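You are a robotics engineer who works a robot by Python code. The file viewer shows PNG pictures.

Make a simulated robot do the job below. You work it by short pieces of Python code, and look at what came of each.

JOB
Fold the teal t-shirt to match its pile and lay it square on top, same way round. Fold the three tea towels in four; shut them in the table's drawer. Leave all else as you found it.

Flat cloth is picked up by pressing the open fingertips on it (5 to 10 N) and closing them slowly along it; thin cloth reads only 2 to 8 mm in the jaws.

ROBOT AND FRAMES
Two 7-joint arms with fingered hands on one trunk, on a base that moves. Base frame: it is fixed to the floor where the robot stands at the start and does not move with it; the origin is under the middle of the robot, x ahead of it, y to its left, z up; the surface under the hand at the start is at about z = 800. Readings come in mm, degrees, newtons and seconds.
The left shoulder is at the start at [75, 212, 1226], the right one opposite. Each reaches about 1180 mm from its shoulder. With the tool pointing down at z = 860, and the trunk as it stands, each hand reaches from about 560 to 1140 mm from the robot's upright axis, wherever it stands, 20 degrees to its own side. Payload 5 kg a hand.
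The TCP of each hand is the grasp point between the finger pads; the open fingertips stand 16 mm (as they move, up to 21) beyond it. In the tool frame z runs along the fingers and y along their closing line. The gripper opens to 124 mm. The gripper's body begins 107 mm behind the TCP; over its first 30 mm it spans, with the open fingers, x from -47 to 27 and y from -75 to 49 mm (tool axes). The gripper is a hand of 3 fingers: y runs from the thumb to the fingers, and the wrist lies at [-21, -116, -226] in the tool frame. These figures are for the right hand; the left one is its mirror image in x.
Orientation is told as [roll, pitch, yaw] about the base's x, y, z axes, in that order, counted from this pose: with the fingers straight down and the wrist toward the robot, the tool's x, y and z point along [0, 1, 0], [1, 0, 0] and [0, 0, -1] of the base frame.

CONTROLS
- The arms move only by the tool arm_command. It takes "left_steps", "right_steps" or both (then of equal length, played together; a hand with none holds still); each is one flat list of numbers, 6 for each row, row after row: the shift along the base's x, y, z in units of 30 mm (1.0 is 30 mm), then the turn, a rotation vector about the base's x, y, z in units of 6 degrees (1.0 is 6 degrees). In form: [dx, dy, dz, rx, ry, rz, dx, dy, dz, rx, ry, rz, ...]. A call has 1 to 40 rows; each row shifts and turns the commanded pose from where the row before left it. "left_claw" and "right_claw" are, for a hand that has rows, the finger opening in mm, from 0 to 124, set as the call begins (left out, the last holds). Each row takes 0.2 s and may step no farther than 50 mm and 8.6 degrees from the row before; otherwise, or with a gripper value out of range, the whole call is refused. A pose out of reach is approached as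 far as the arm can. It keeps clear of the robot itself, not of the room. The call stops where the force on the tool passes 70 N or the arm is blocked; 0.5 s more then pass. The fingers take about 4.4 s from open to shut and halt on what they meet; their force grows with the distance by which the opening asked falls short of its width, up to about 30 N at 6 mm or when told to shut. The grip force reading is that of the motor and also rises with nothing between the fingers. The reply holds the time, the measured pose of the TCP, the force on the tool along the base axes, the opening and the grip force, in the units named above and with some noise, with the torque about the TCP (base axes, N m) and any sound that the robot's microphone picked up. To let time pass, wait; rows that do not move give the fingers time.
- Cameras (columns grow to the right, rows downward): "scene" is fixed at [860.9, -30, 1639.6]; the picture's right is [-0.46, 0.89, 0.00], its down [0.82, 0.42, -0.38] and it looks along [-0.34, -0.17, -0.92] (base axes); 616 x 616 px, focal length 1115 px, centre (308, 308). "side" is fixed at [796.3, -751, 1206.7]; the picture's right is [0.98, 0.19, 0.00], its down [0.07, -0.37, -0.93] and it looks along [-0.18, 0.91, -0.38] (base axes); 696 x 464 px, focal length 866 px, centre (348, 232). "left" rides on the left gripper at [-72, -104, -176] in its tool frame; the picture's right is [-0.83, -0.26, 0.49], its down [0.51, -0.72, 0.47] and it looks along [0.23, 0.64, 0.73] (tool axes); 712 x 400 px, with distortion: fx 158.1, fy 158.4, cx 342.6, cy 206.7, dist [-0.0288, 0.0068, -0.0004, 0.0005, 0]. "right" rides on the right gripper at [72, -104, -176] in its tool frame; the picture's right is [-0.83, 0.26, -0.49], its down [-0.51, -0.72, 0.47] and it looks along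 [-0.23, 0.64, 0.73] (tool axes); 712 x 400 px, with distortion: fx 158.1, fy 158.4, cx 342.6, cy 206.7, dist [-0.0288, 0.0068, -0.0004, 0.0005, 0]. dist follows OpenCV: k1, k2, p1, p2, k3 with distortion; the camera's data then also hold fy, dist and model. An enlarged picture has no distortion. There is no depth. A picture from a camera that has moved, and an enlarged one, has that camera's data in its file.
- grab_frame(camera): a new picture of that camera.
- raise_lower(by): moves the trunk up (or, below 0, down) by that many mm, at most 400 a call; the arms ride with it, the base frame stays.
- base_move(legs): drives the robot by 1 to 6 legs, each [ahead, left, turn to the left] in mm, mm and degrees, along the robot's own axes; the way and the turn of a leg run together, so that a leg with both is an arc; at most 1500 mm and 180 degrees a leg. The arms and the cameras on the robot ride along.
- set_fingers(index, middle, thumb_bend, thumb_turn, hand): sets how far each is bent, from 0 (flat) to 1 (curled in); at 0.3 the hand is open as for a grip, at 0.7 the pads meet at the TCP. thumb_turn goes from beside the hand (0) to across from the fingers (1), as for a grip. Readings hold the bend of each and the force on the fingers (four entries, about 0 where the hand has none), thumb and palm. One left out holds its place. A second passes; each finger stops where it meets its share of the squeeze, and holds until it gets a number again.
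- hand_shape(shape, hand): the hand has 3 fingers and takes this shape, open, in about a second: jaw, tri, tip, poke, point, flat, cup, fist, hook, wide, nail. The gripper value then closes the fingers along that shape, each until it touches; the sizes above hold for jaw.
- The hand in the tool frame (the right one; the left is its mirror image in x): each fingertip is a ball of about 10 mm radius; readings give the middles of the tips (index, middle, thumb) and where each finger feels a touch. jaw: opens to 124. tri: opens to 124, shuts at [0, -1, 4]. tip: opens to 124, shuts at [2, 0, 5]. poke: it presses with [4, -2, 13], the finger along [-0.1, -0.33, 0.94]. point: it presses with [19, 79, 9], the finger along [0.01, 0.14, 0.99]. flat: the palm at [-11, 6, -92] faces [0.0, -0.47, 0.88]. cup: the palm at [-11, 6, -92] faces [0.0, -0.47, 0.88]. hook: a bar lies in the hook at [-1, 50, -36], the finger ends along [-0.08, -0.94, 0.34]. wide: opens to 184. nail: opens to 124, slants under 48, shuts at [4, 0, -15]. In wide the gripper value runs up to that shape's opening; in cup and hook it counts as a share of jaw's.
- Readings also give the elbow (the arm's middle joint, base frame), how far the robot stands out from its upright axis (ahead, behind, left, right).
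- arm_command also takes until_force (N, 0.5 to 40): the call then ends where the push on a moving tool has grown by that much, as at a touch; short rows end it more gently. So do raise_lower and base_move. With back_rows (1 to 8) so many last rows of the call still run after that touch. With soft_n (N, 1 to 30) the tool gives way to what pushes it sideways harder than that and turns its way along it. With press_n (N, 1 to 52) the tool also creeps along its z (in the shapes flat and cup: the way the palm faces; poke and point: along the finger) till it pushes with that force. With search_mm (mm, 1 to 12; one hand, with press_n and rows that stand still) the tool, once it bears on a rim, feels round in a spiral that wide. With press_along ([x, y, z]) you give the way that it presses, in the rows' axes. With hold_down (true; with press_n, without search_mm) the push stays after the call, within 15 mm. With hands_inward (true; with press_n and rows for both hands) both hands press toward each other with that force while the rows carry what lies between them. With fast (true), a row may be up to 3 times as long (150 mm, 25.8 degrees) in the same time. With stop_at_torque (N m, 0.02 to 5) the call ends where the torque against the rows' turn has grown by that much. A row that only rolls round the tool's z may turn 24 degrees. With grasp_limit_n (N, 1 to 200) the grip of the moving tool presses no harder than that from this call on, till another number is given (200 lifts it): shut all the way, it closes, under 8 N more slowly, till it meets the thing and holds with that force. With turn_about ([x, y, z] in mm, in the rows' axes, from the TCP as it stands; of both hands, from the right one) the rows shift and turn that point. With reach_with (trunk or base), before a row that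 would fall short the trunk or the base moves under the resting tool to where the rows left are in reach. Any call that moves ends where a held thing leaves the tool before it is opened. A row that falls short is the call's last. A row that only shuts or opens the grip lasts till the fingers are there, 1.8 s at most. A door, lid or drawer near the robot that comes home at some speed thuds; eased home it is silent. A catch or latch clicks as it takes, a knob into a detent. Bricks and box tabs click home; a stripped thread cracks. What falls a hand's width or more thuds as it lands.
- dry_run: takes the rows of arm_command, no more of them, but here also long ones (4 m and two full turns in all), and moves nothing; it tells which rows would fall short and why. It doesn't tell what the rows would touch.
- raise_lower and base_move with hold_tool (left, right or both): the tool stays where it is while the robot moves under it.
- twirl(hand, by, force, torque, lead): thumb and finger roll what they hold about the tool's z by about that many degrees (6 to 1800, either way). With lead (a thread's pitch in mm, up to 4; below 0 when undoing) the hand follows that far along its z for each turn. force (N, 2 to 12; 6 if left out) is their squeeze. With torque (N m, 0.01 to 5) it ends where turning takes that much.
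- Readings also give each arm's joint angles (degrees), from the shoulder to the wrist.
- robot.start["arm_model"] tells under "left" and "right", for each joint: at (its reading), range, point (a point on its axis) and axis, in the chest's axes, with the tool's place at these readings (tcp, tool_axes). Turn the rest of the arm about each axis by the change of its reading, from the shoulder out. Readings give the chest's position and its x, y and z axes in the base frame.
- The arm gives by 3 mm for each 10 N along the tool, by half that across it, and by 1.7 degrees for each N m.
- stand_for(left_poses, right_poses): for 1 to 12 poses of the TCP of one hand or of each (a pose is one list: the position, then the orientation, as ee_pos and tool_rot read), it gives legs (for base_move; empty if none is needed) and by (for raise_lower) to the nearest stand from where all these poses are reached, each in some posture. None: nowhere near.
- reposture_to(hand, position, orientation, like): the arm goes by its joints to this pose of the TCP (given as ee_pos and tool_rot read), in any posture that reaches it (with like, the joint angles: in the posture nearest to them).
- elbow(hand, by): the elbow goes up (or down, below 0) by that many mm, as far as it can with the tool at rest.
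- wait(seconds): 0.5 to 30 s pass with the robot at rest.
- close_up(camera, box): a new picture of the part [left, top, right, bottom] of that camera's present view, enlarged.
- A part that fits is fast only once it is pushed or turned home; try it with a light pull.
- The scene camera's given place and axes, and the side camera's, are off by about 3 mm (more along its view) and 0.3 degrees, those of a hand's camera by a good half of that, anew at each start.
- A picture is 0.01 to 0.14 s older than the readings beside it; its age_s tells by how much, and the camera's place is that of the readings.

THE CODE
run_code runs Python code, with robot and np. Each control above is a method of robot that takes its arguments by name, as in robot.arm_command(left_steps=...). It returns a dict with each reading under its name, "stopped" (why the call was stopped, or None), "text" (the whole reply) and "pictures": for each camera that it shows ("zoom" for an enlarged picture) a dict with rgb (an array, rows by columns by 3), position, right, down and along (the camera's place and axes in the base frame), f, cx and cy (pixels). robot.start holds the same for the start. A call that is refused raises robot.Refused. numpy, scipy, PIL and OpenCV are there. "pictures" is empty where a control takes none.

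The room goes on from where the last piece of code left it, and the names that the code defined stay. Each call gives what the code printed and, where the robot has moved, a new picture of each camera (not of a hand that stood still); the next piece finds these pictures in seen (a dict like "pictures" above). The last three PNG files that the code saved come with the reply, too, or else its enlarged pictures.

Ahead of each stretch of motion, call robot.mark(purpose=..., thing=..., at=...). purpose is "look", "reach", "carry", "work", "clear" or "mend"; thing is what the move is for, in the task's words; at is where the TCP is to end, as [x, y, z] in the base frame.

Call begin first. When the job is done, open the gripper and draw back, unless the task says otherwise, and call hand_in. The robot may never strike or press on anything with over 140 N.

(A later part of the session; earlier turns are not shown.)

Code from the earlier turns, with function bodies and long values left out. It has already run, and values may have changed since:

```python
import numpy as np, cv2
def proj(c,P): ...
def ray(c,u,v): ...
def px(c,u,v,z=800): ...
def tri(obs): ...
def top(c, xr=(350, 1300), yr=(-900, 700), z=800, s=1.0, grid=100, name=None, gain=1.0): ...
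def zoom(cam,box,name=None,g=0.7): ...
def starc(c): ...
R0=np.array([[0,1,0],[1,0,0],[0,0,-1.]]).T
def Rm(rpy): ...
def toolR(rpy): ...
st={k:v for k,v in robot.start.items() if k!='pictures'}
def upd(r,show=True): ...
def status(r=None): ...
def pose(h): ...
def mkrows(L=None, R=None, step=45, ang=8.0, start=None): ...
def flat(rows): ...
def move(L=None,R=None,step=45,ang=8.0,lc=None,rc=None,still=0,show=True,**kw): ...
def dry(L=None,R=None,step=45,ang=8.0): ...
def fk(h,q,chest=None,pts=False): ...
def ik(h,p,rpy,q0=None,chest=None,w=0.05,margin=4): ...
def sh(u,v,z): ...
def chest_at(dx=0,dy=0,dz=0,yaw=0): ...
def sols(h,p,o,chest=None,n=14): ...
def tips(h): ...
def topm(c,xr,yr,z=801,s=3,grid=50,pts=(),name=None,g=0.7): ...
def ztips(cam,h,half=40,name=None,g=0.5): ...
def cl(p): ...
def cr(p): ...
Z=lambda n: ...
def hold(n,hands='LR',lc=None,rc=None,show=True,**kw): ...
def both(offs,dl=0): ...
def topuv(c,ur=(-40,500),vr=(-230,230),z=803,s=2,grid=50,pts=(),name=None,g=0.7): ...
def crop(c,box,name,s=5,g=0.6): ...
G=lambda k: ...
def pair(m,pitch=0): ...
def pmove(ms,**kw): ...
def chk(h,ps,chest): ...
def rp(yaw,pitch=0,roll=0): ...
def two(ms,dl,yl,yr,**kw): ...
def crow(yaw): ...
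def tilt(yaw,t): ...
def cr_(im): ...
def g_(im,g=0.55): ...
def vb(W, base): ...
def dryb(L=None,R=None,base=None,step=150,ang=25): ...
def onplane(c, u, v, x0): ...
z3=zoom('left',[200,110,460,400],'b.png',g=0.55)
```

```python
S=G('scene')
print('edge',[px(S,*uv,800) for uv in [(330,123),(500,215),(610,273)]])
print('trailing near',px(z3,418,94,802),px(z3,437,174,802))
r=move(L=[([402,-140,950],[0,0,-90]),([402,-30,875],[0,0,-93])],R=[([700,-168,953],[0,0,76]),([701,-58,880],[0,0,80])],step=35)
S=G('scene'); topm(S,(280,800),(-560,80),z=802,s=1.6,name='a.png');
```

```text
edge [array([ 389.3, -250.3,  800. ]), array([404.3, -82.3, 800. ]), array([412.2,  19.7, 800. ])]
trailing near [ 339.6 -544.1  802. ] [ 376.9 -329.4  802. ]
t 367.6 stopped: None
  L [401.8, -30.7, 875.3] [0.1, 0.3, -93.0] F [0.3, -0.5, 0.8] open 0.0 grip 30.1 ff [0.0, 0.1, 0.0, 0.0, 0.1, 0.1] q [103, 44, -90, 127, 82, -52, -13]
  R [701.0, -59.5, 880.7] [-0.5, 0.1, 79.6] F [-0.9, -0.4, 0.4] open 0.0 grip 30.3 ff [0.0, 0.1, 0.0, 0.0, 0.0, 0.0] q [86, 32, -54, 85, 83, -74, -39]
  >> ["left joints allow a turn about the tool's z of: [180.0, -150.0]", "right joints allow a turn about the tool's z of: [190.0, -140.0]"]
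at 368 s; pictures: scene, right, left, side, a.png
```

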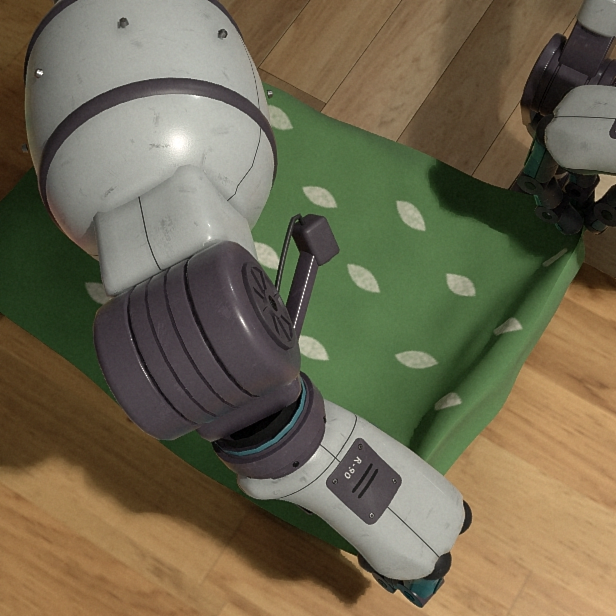

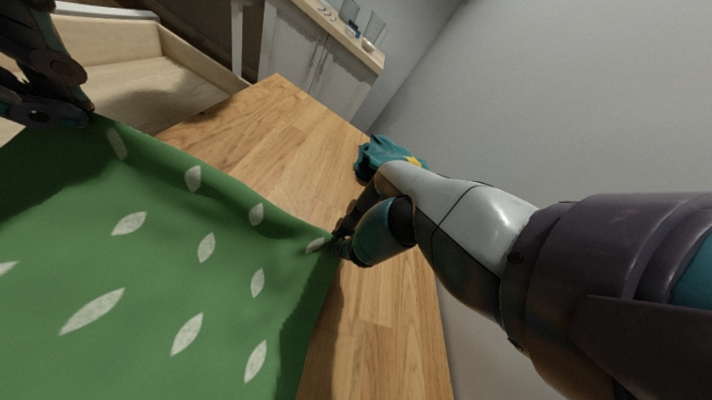

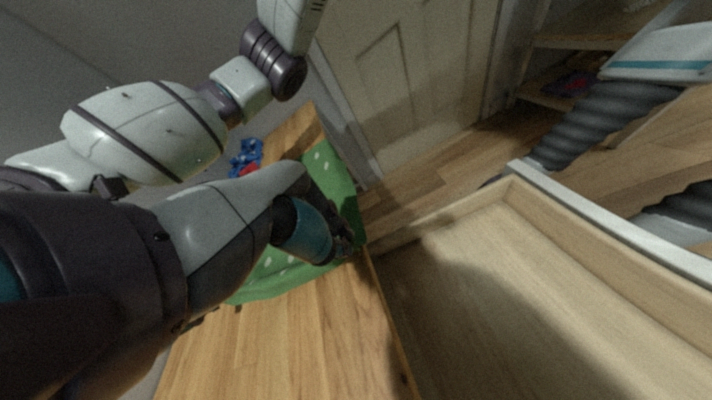

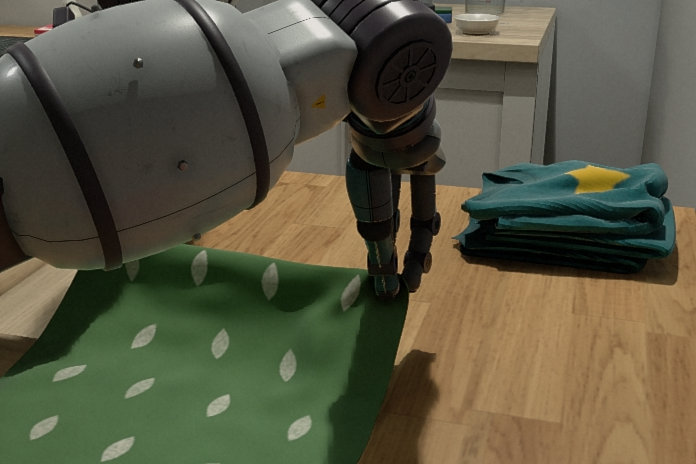

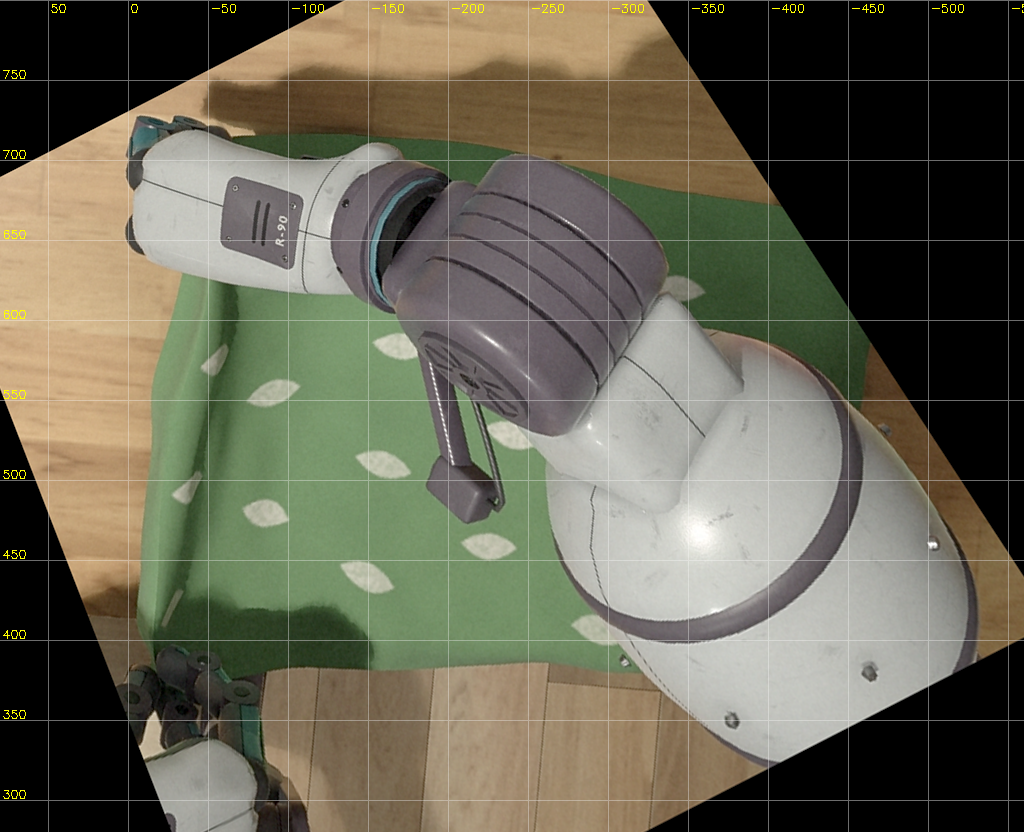

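```python
z3=zoom('left',[285,120,405,260],'b.png',g=0.55)
z4=zoom('left',[300,130,360,200],'a.png',g=0.55)
GR=G('right')
topm(GR,(280,800),(-560,80),z=802,s=1.6,name='c.png');
```

```text
at 369 s; pictures: b.png, a.png, c.png
```

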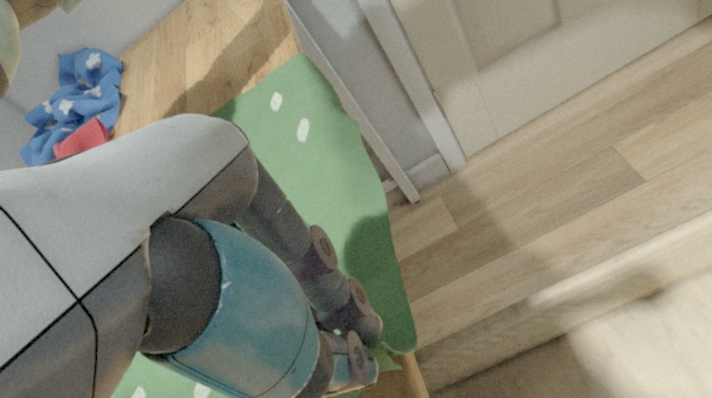

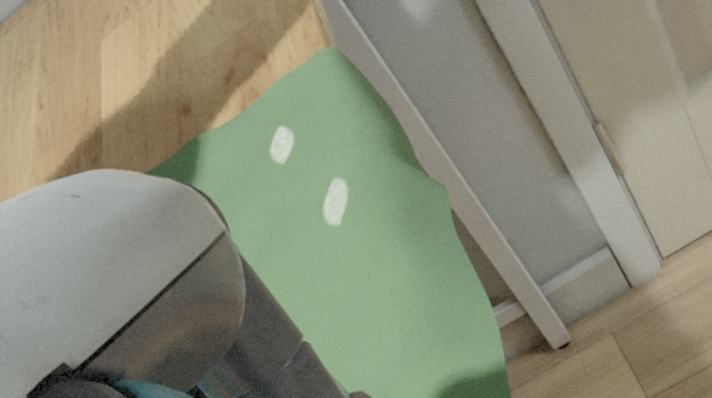

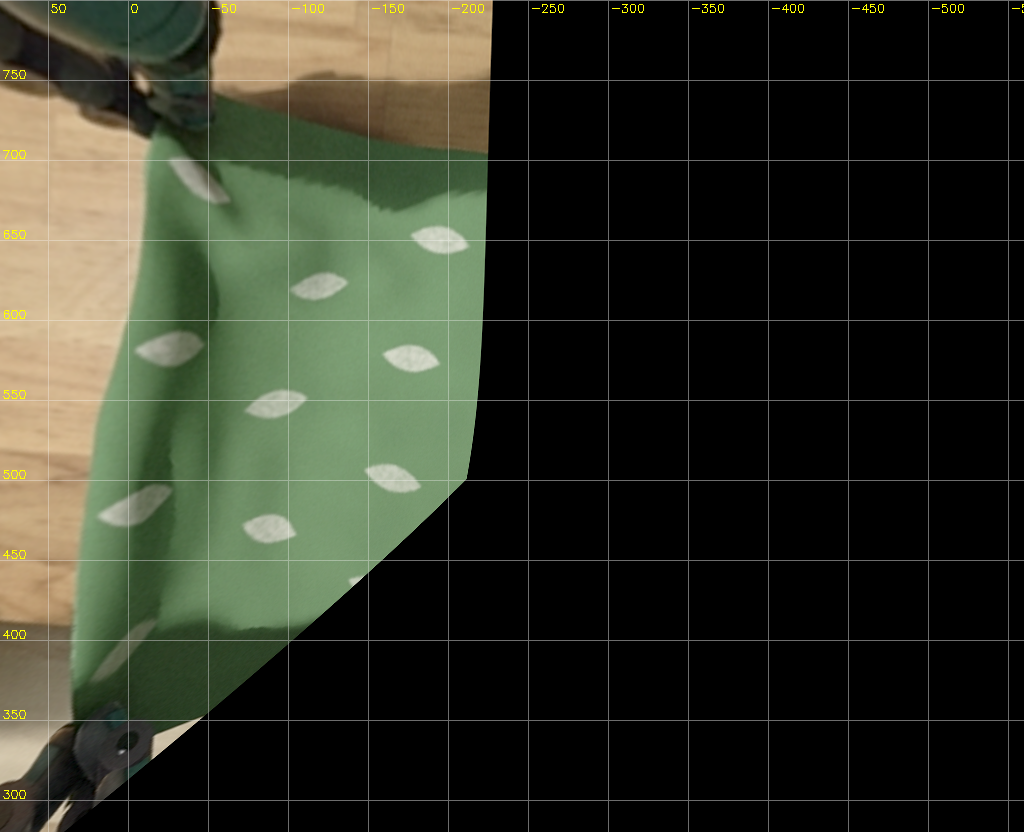

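```python
print('near edge',[px(z4,*uv,802).tolist() for uv in [(333,47),(385,105),(420,168),(445,190),(465,255),(497,320),(510,390)]])
print('table edge',[px(z4,*uv,800).tolist() for uv in [(312,0),(330,40)]], px(z3,430,395,800), px(z3,416,355,800))
print('trailing',[px(z4,*uv,802).tolist() for uv in [(285,78),(220,130),(150,170)]])
print('scene trailing',[px(S,*uv,802).tolist() for uv in [(27,172),(2,200),(0,315),(100,375)]])
```

```text
near edge [[361.2, -434.4, 802.0], [352.8, -348.9, 802.0], [354.0, -285.2, 802.0], [349.5, -259.8, 802.0], [356.6, -214.9, 802.0], [358.8, -172.0, 802.0], [367.6, -138.0, 802.0]]
table edge [[358.1, -505.6, 800.0], [360.9, -447.7, 800.0]] [395.6 -13.9 800. ] [393.  -39.4 800. ]
trailing [[395.2, -441.5, 802.0], [445.7, -441.4, 802.0], [499.9, -458.1, 802.0]]
scene trailing [[552.1, -458.4, 802.0], [584.5, -462.6, 802.0], [673.6, -406.4, 802.0], [680.6, -307.7, 802.0]]
at 369 s; pictures: none, as the robot has not moved
```

```python
r=move(L=[([435,-45,960],[0,0,-91]),([462,-52,1055],[0,0,-89]),([464,-10,980],[0,0,-89]),([464,25,905],[0,0,-90])],
       R=[([734,-68,964],[0,0,80]),([761,-68,1059],[0,0,80]),([763,-28,984],[0,0,80]),([763,5,909],[0,0,80])],step=28)
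S=G('scene'); topm(S,(280,800),(-560,80),z=802,s=1.6,name='a.png');
z3=zoom('left',[285,120,405,260],'b.png',g=0.55)
```

```text
t 372.6 stopped: None
  L [464.8, 25.8, 905.0] [-0.1, -0.3, -90.0] F [0.1, -0.5, 0.3] open 0.0 grip 30.1 ff [0.1, 0.0, 0.0, 0.0, 0.0, 0.0] q [103, 49, -85, 121, 92, -54, -23]
  R [763.0, 5.6, 908.7] [0.1, 0.1, 80.2] F [-0.3, 0.0, 0.4] open 0.0 grip 29.6 ff [0.0, 0.0, 0.0, 0.0, 0.0, 0.0] q [93, 21, -56, 71, 84, -75, -42]
  >> ["left joints allow a turn about the tool's z of: [170.0, -160.0]", "right joints allow a turn about the tool's z of: [220.0, -80.0]"]
at 373 s; pictures: scene, right, left, side, a.png, b.png
```

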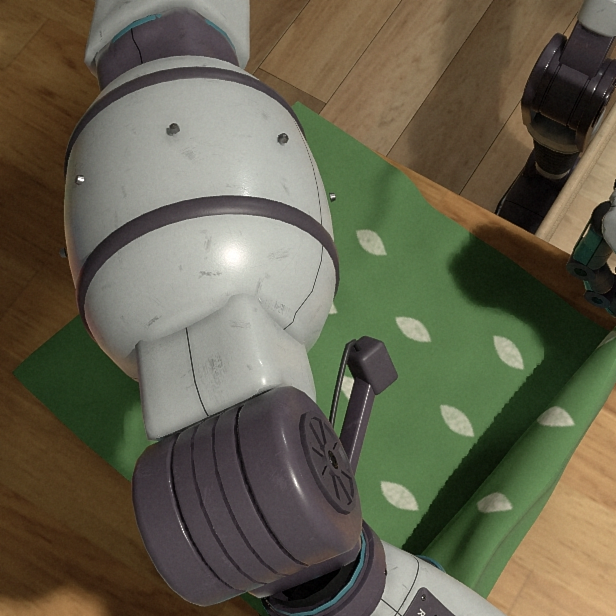

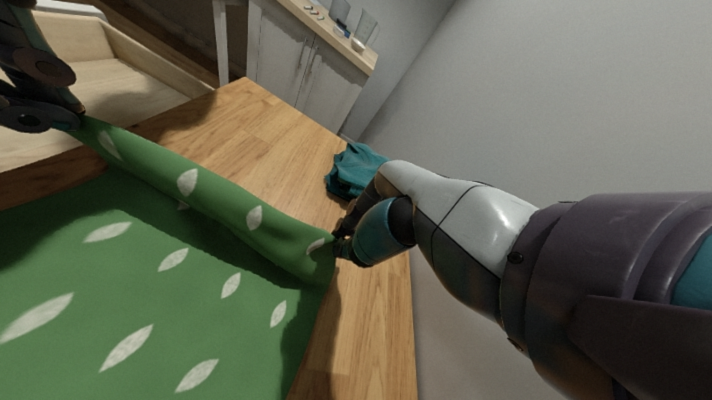

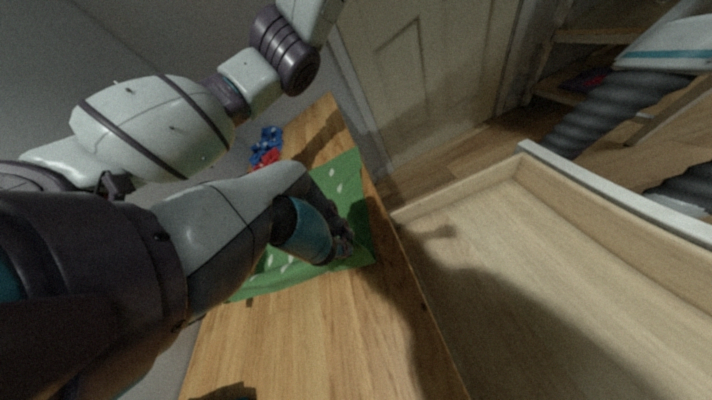

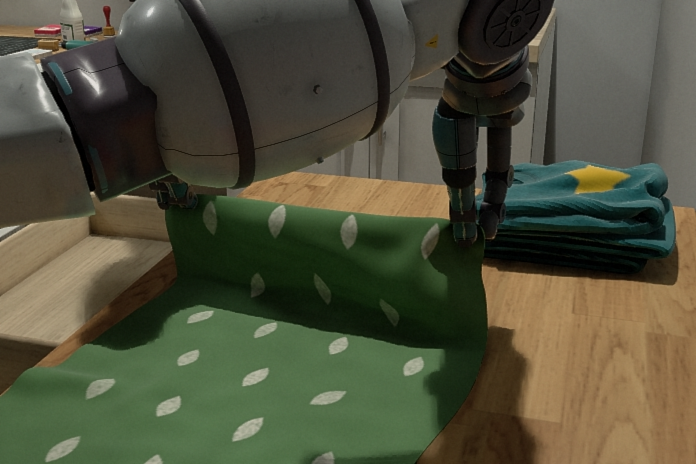

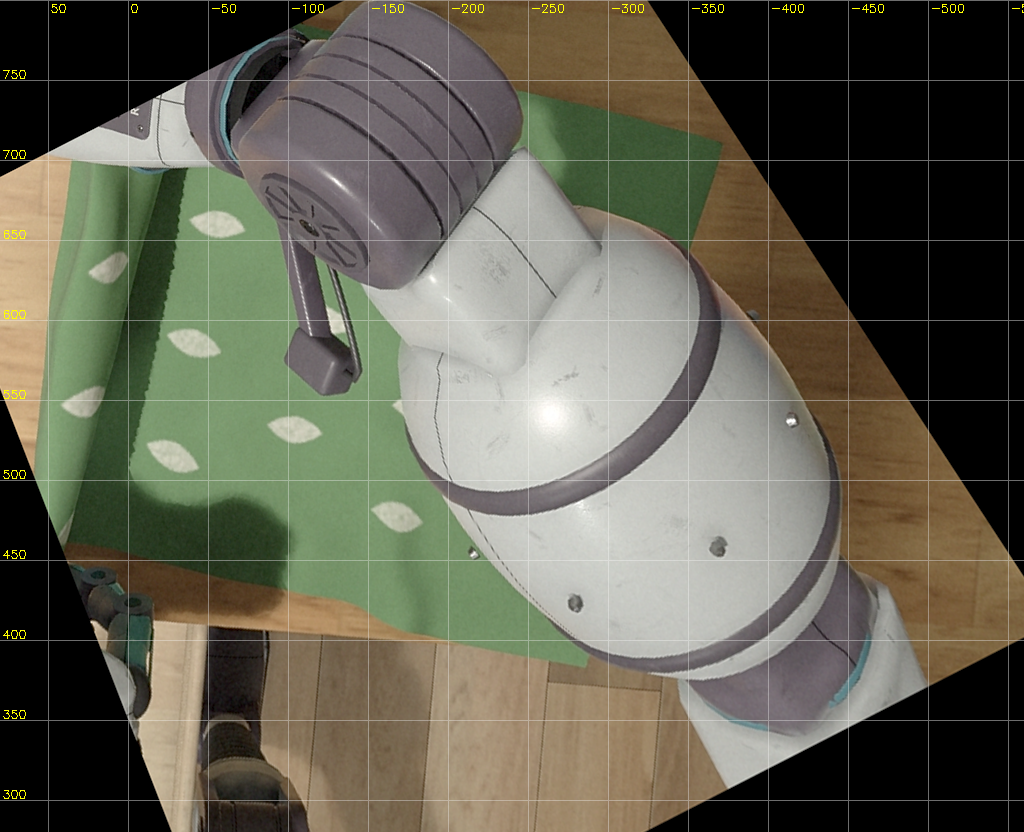

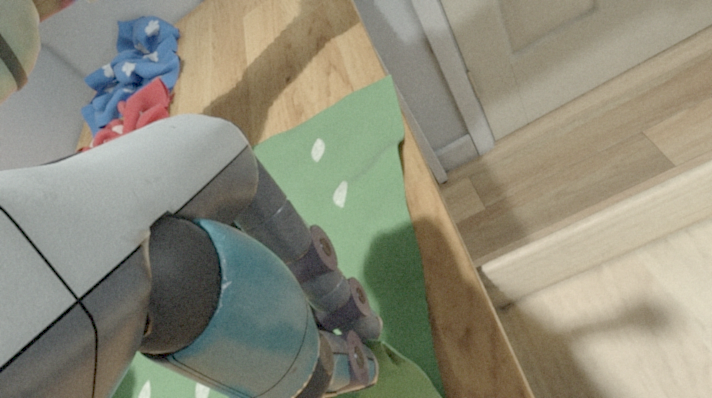

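```python
CnS=px(S,298,101,802); CfS=px(S,13,372,802); CnL=px(z3,391,75,802)
print(CnS,CfS,CnL, np.linalg.norm(CfS-CnS))
w=(CfS-CnS); w/=np.linalg.norm(w); u=np.array([-w[1],w[0],0]); ang0=np.degrees(np.arctan2(w[1],w[0])); print(w,u,ang0)
A=np.array([CnL[0],CnL[1],800.])+7*w          # left pinch line (left frame)
B=np.array([CfS[0]-7,CfS[1]-2,803.])-32*w      # right pinch line (right frame)
print('sep',np.linalg.norm(A-B))
prof=[(305,150),(230,178),(140,152),(78,100),(52,52)]
WL=[(A+u*a+[0,0,h],[0,0,-97]) for a,h in prof]; WR=[(B+u*(a-6)+[0,0,h],[0,0,68]) for a,h in prof]
print(np.round(WL[0][0]),np.round(WR[0][0]),np.round(WL[-1][0]),np.round(WR[-1][0]))
r=dryb(WL,WR,step=30,ang=8)
```

```text
[ 383.2 -284.9  802. ] [ 710.  -370.4  802. ] [ 373.1 -290.7  802. ] 337.79948194158027
[ 0.96743784 -0.25310874  0.        ] [0.25310874 0.96743784 0.        ] -14.66154774860925
sep 300.8847542982511
[457.   3. 950.] [748. -75. 953.] [ 393. -242.  852.] [ 684. -320.  855.]
16 ['every row is in reach']
at 373 s; pictures: scene, side
```

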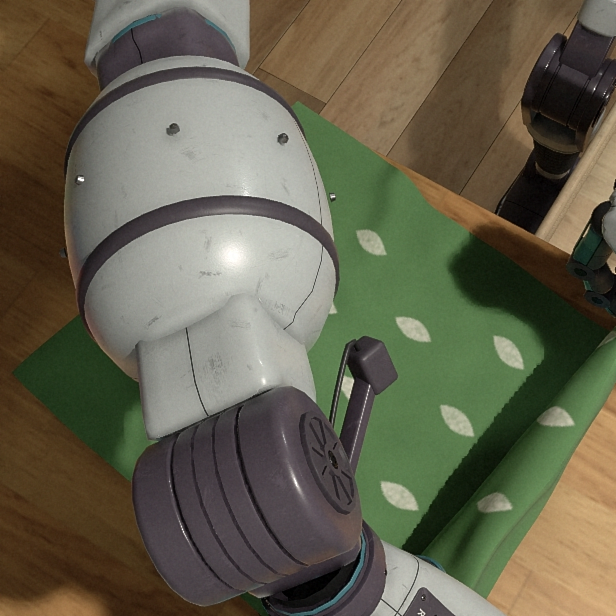

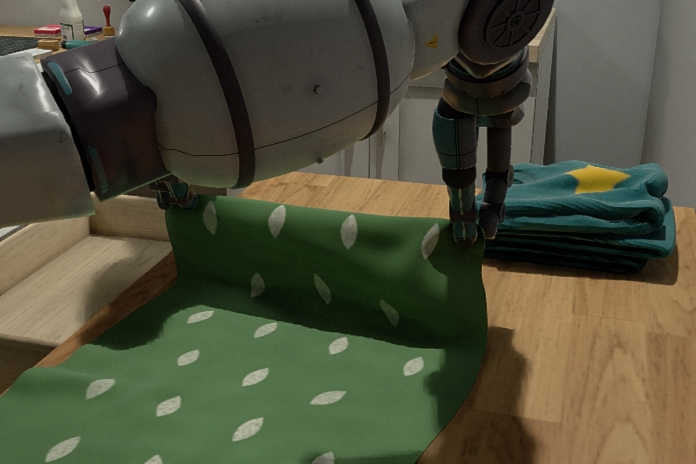

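```python
robot.mark(purpose="work",thing="green tea towel, first fold",at=[390,-254,822])
r=move(WL,WR,step=30)
S=G('scene'); topm(S,(300,800),(-460,60),z=803,s=1.8,name='a.png');
z3=zoom('left',[250,150,430,340],'b.png',g=0.55)
z1=zoom('right',[230,170,430,370],'c.png',g=0.55)
```

```text
t 377.6 stopped: None
  L [392.8, -243.4, 851.6] [0.3, 0.0, -96.7] F [0.4, -0.6, 0.2] open 0.0 grip 30.0 ff [0.1, 0.0, 0.0, 0.1, 0.0, 0.0] q [103, 16, -93, 111, 74, -52, -1]
  R [684.6, -321.0, 854.8] [0.2, 0.1, 68.0] F [-0.7, 0.1, 0.3] open 0.0 grip 30.2 ff [0.0, 0.1, 0.0, 0.1, 0.0, 0.1] q [78, 52, -46, 85, 93, -72, -49]
  >> ["left joints allow a turn about the tool's z of: [180.0, -150.0]", "right joints allow a turn about the tool's z of: [200.0, -130.0]"]
at 378 s; pictures: scene, right, left, side, a.png, b.png, c.png
```

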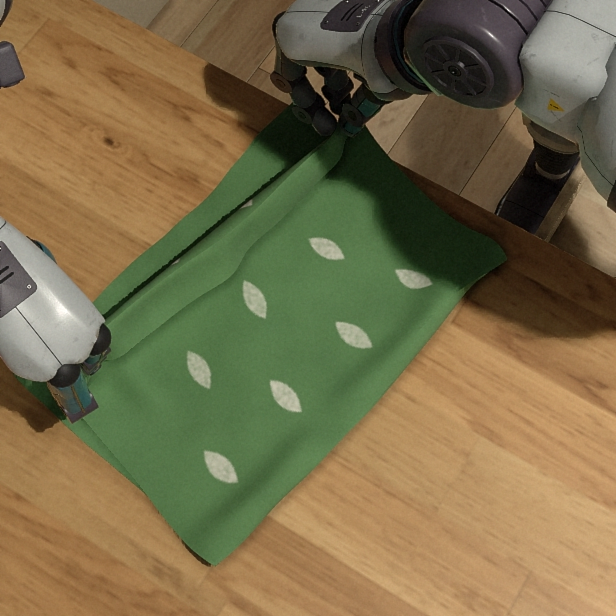

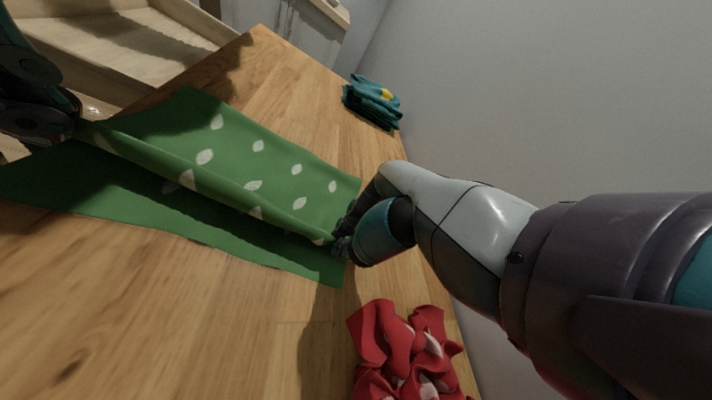

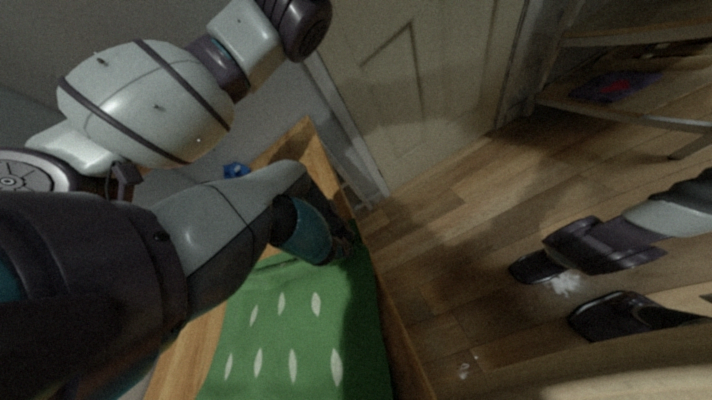

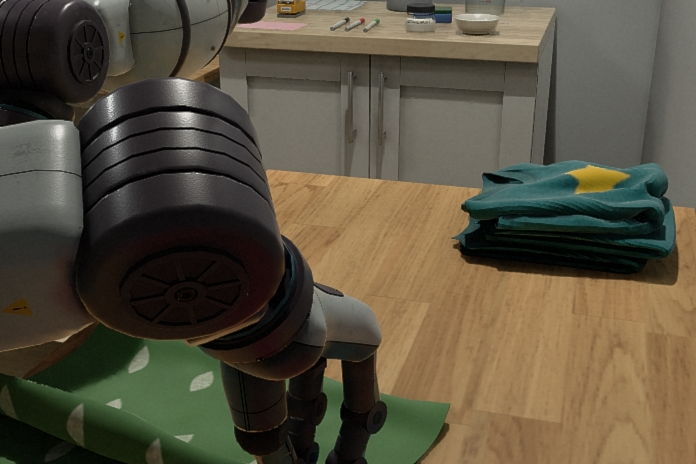

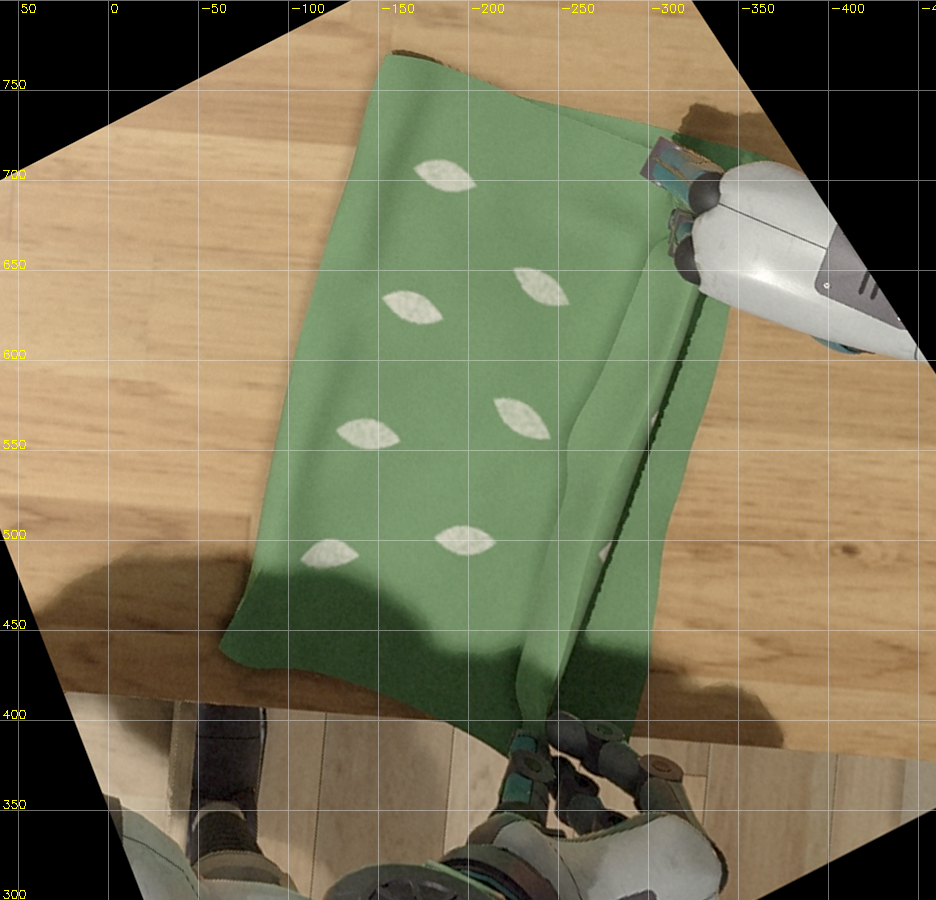

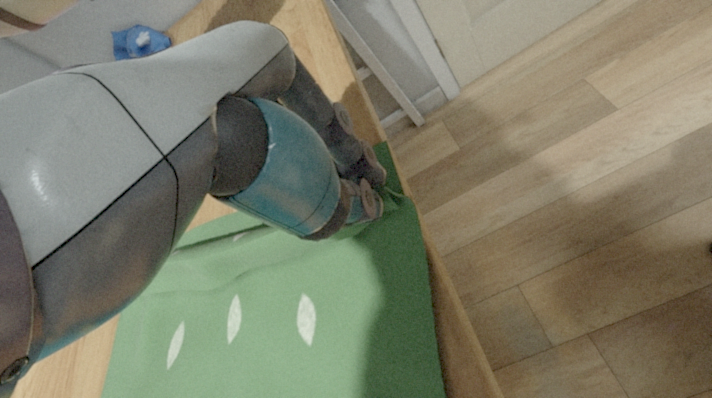

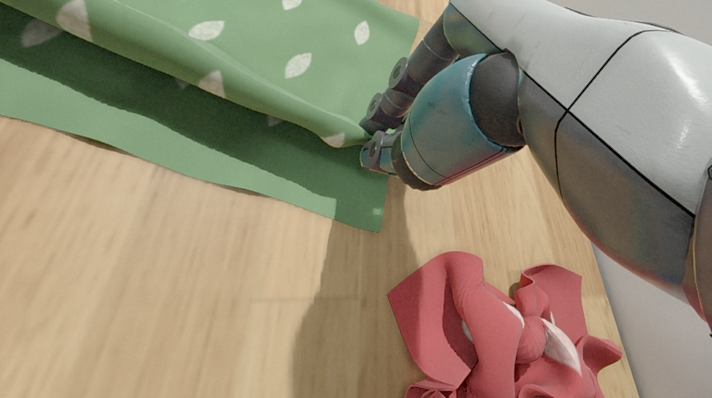

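```python
A2=A-5*w; B2=B-5*w
r=move([(A2+u*56+[0,0,27],None)],[(B2+u*50+[0,0,28],None)],step=14,show=False)
robot.mark(purpose="clear",thing="green tea towel",at=[380,-300,880])
hold(5,lc=34,rc=34,show=False)
S1=G('scene'); topm(S1,(300,800),(-460,60),z=803,s=1.8,name='a.png');
z1=zoom('right',[230,170,430,370],'c.png',g=0.55)
z3=zoom('left',[250,150,430,340],'b.png',g=0.55)
status()
```

```text
>> ["left joints allow a turn about the tool's z of: [180.0, -100.0]", "right joints allow a turn about the tool's z of: [200.0, -130.0]"]
t 380.9 stopped: None
  L [389.3, -237.0, 826.6] [0.3, 0.0, -96.7] F [-0.4, -0.5, 0.4] open 34.3 grip 0.0 ff [0.0, 0.1, 0.0, 0.0, 0.0, 0.1] q [101, 17, -95, 111, 72, -50, -2]
  R [679.9, -314.7, 831.1] [0.3, 0.1, 68.0] F [-0.2, -0.2, 0.3] open 35.4 grip 0.0 ff [0.1, 0.0, 0.0, 0.1, 0.1, 0.0] q [76, 51, -46, 85, 92, -70, -49]
at 381 s; pictures: scene, right, left, side, a.png, c.png, b.png
```

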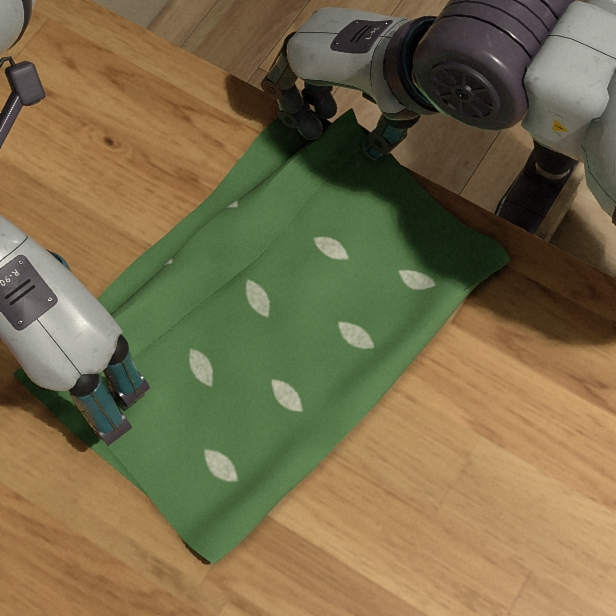

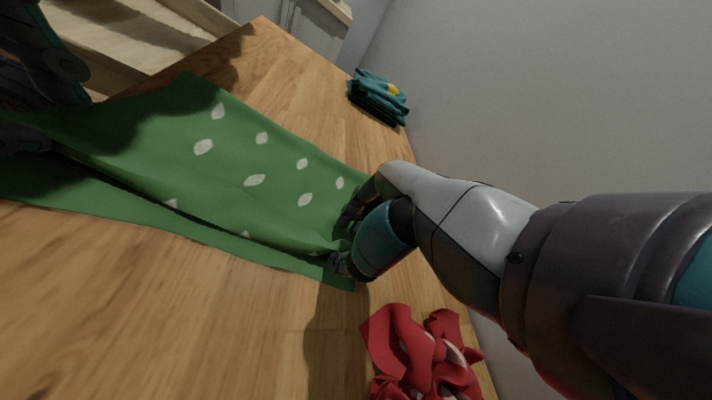

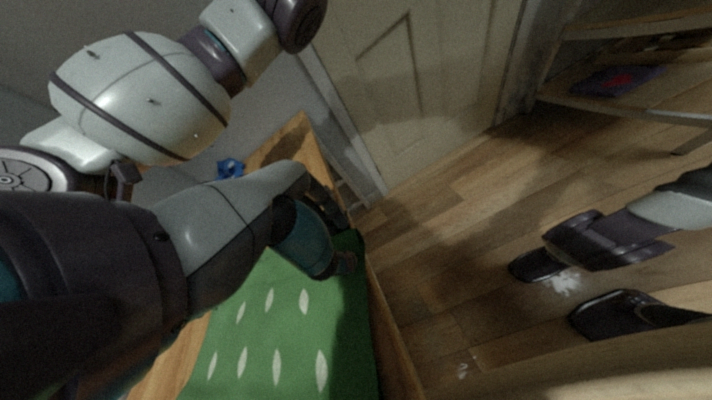

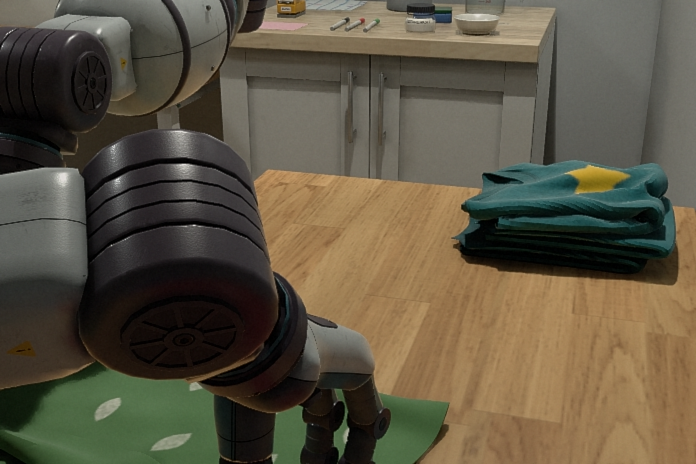

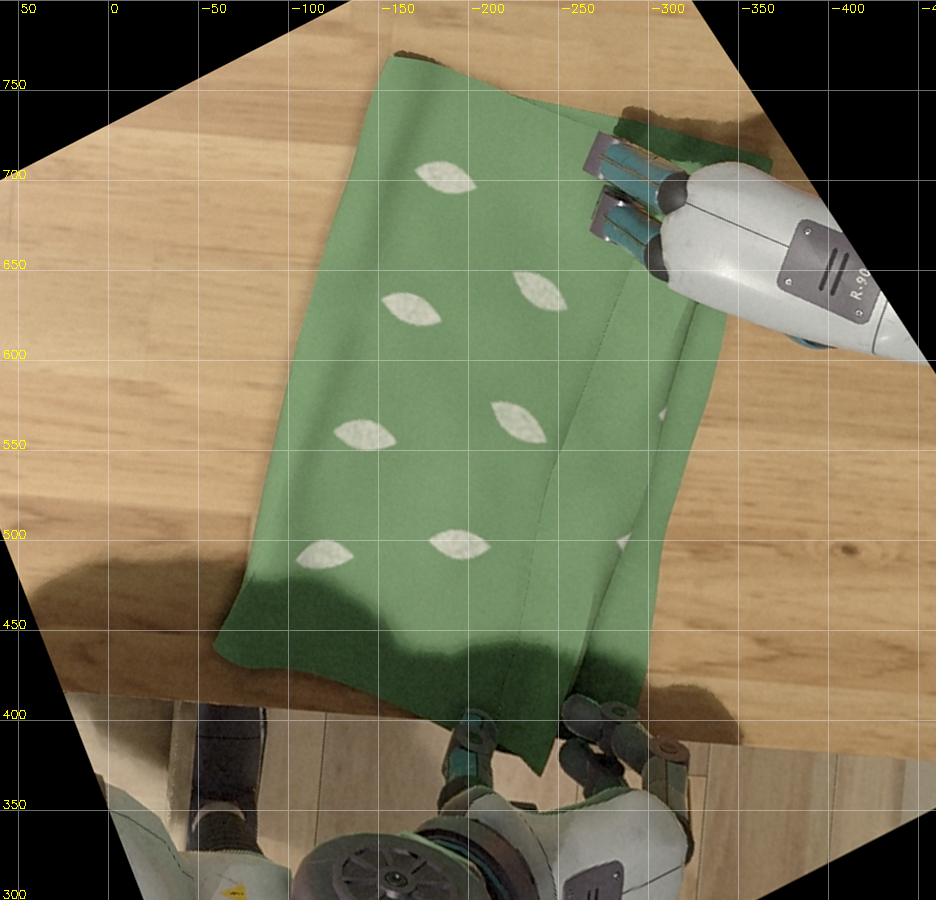

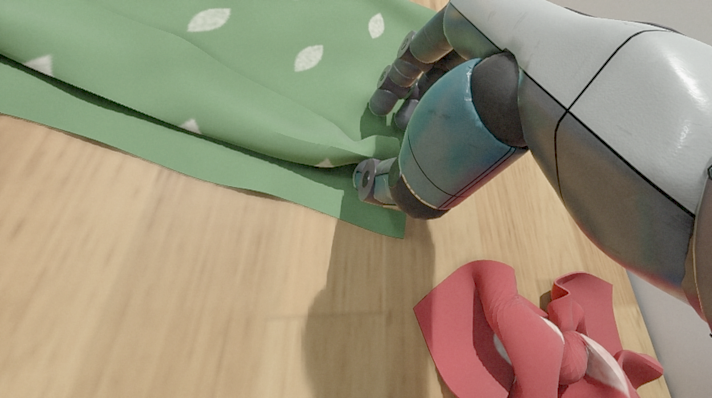

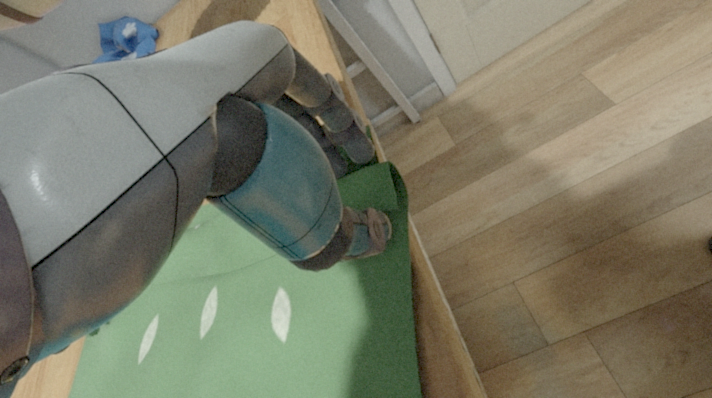

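```python
zs=zoom('scene',[60,90,400,430],'a.png',g=0.6)
topm(zs,(350,740),(-390,-170),z=804,s=3,grid=25,name='b.png',g=0.6);
print('Cf right',px(z1,405,238,802),'scene',CfS)
print(st['left_fingertips'],st['right_fingertips'])
```

```text
Cf right [ 709.4 -376.5  802. ] scene [ 710.  -370.4  802. ]
[[-9.0, 27.4, 4.3], [15.4, 27.2, 5.2], [0.6, -27.7, 3.7]] [[7.6, 27.9, 5.7], [-15.7, 26.6, 4.5], [0.0, -28.5, 3.8]]
at 381 s; pictures: a.png, b.png
```

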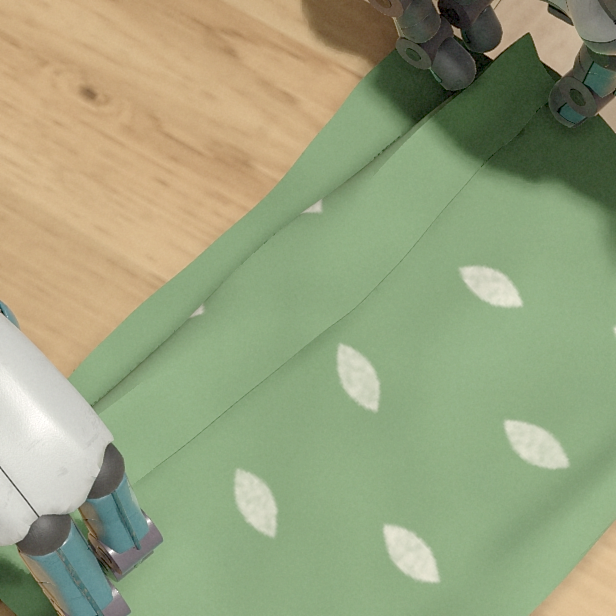

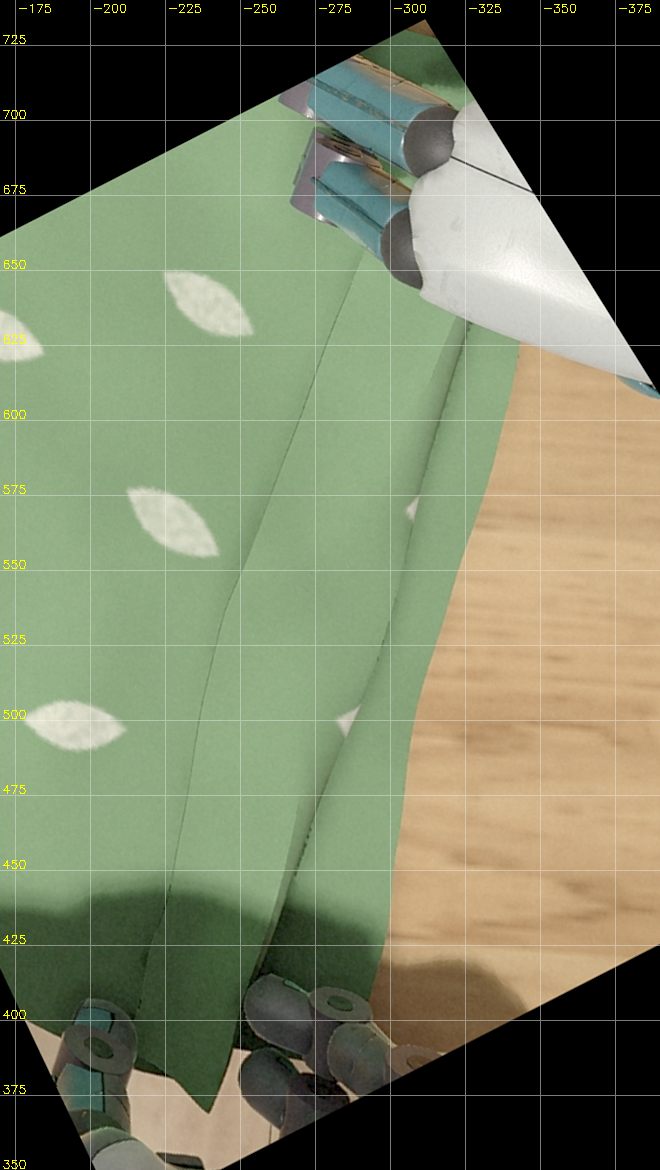

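```python
def tcp_for(ball,o,off): return np.array(ball,float)-(o.as_matrix()@R0)@np.array(off,float)
oL=tilt(-97,-12); oR=tilt(71,12)
pL=tcp_for([465,-246,816],oL,[0.6,-27.7,3.7]); pR=tcp_for([639.5,-297,818],oR,[-4,27.3,5.1]); print(pL,pR)
up=np.array([0,0,1.])
cL,cR=np.array(pose('left')[0]),np.array(pose('right')[0])
WL=[(cL+up*14+u*5,None),(pL+up*20,oL),(pL+up*2,oL)]; WR=[(cR+up*14+u*5,None),(pR+up*20,oR),(pR+up*2,oR)]
r=dryb(WL+[(pL-u*80,oL)],WR+[(pR-u*80,oR)],step=25,ang=6)
if 'every row' in r['text']:
    robot.mark(purpose="mend",thing="green tea towel's folded-back hem",at=list(np.round(pL-u*70)))
    move(WL,WR,step=[20,30,10],ang=6,show=False)
    hold(3,press_n=2.5)
    zs=zoom('scene',[60,90,400,430],'a.png',g=0.6)
```

```text
[ 461.19621123 -272.05606802  825.37829996] [ 627.36935551 -319.94373574  828.66454192]
10 ['every row is in reach']
  >> ["left joints allow a turn about the tool's z of: [130.0, -170.0]", "right joints allow a turn about the tool's z of: [110.0, -140.0]"]
t 383.6 stopped: None
  L [460.8, -272.6, 825.1] [0.0, -12.1, -97.3] F [-0.5, -0.4, 0.4] open 34.3 grip 0.2 ff [0.0, 0.0, 0.0, 0.0, 0.1, 0.0] q [96, 17, -90, 100, 84, -40, -22]
  R [626.8, -320.5, 828.3] [0.0, 11.5, 70.9] F [-0.1, -0.2, 0.5] open 35.4 grip 0.0 ff [0.1, 0.1, 0.1, 0.1, 0.0, 0.0] q [77, 54, -50, 94, 85, -76, -42]
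at 384 s; pictures: scene, right, left, side, a.png
```

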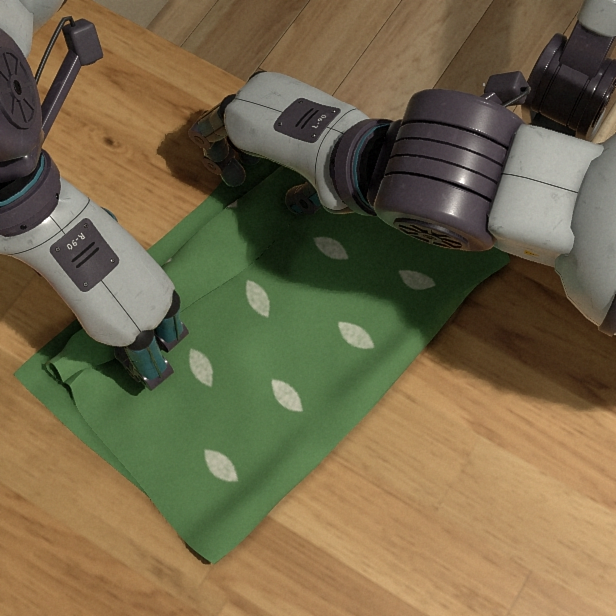

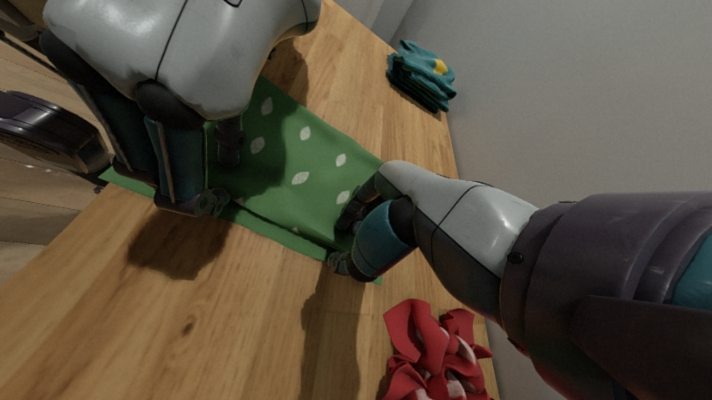

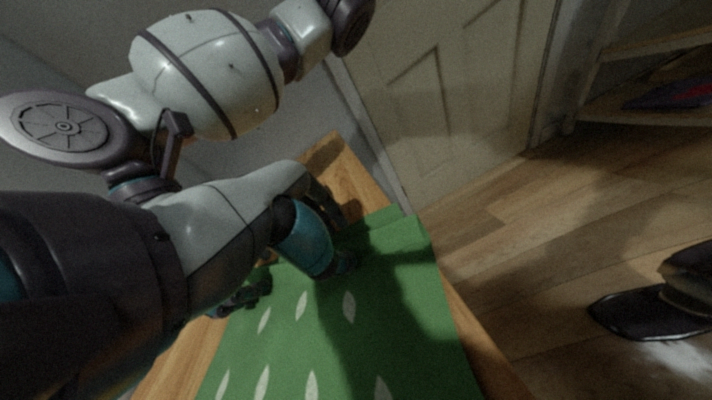

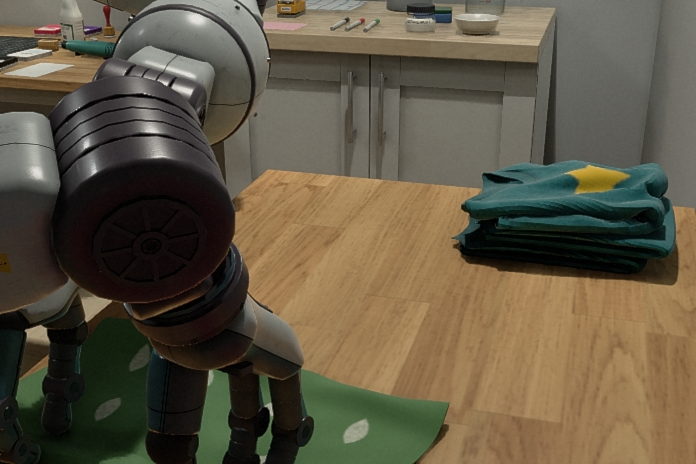

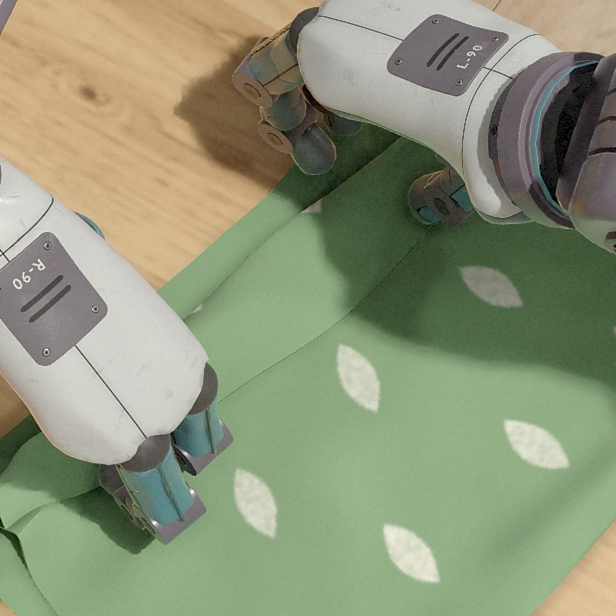

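```python
z1=zoom('right',[270,170,410,300],'c.png',g=0.5)
move([(np.array(pose('left')[0])-u*2-up*2,None)],[(np.array(pose('right')[0])-u*2-up*2,None)],still=3,press_n=2.5)
cL,cR=np.array(pose('left')[0]),np.array(pose('right')[0])
move([(cL-u*60,None)],[(cR-u*60,None)],step=10,press_n=2.5)
zs=zoom('scene',[0,90,400,490],'a.png',g=0.6)
z1=zoom('right',[150,130,410,330],'b.png',g=0.5)
```

```text
t 384.7 stopped: None
  L [459.8, -274.9, 821.8] [0.0, -12.0, -97.3] F [0.0, 0.0, 2.3] open 34.3 grip 0.1 ff [0.0, 0.0, 0.0, 0.0, 0.0, 0.0] q [96, 17, -90, 100, 84, -40, -21]
  R [626.7, -322.1, 826.3] [0.0, 11.3, 70.9] F [0.1, 0.4, 3.1] open 35.4 grip 0.1 ff [0.0, 0.0, 0.0, 0.0, 0.0, 0.0] q [77, 54, -50, 93, 85, -76, -42]
  >> ["left joints allow a turn about the tool's z of: [120.0, -170.0]", "right joints allow a turn about the tool's z of: [110.0, -140.0]"]
t 386.4 stopped: None
  L [445.3, -332.5, 822.2] [0.0, -11.9, -97.3] F [-0.8, 0.2, 1.9] open 34.6 grip 0.1 ff [0.0, 0.0, 0.1, 0.0, 0.0, 0.0] q [96, 10, -90, 96, 80, -41, -17]
  R [611.5, -380.9, 827.8] [-0.1, 11.4, 70.9] F [-0.4, 0.1, 0.5] open 35.4 grip 0.1 ff [0.0, 0.1, 0.0, 0.0, 0.1, 0.1] q [74, 59, -48, 93, 88, -76, -48]
  >> ["left joints allow a turn about the tool's z of: [120.0, -120.0]", "right joints allow a turn about the tool's z of: [120.0, -140.0]"]
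at 386 s; pictures: scene, right, left, side, c.png, a.png, b.png
```

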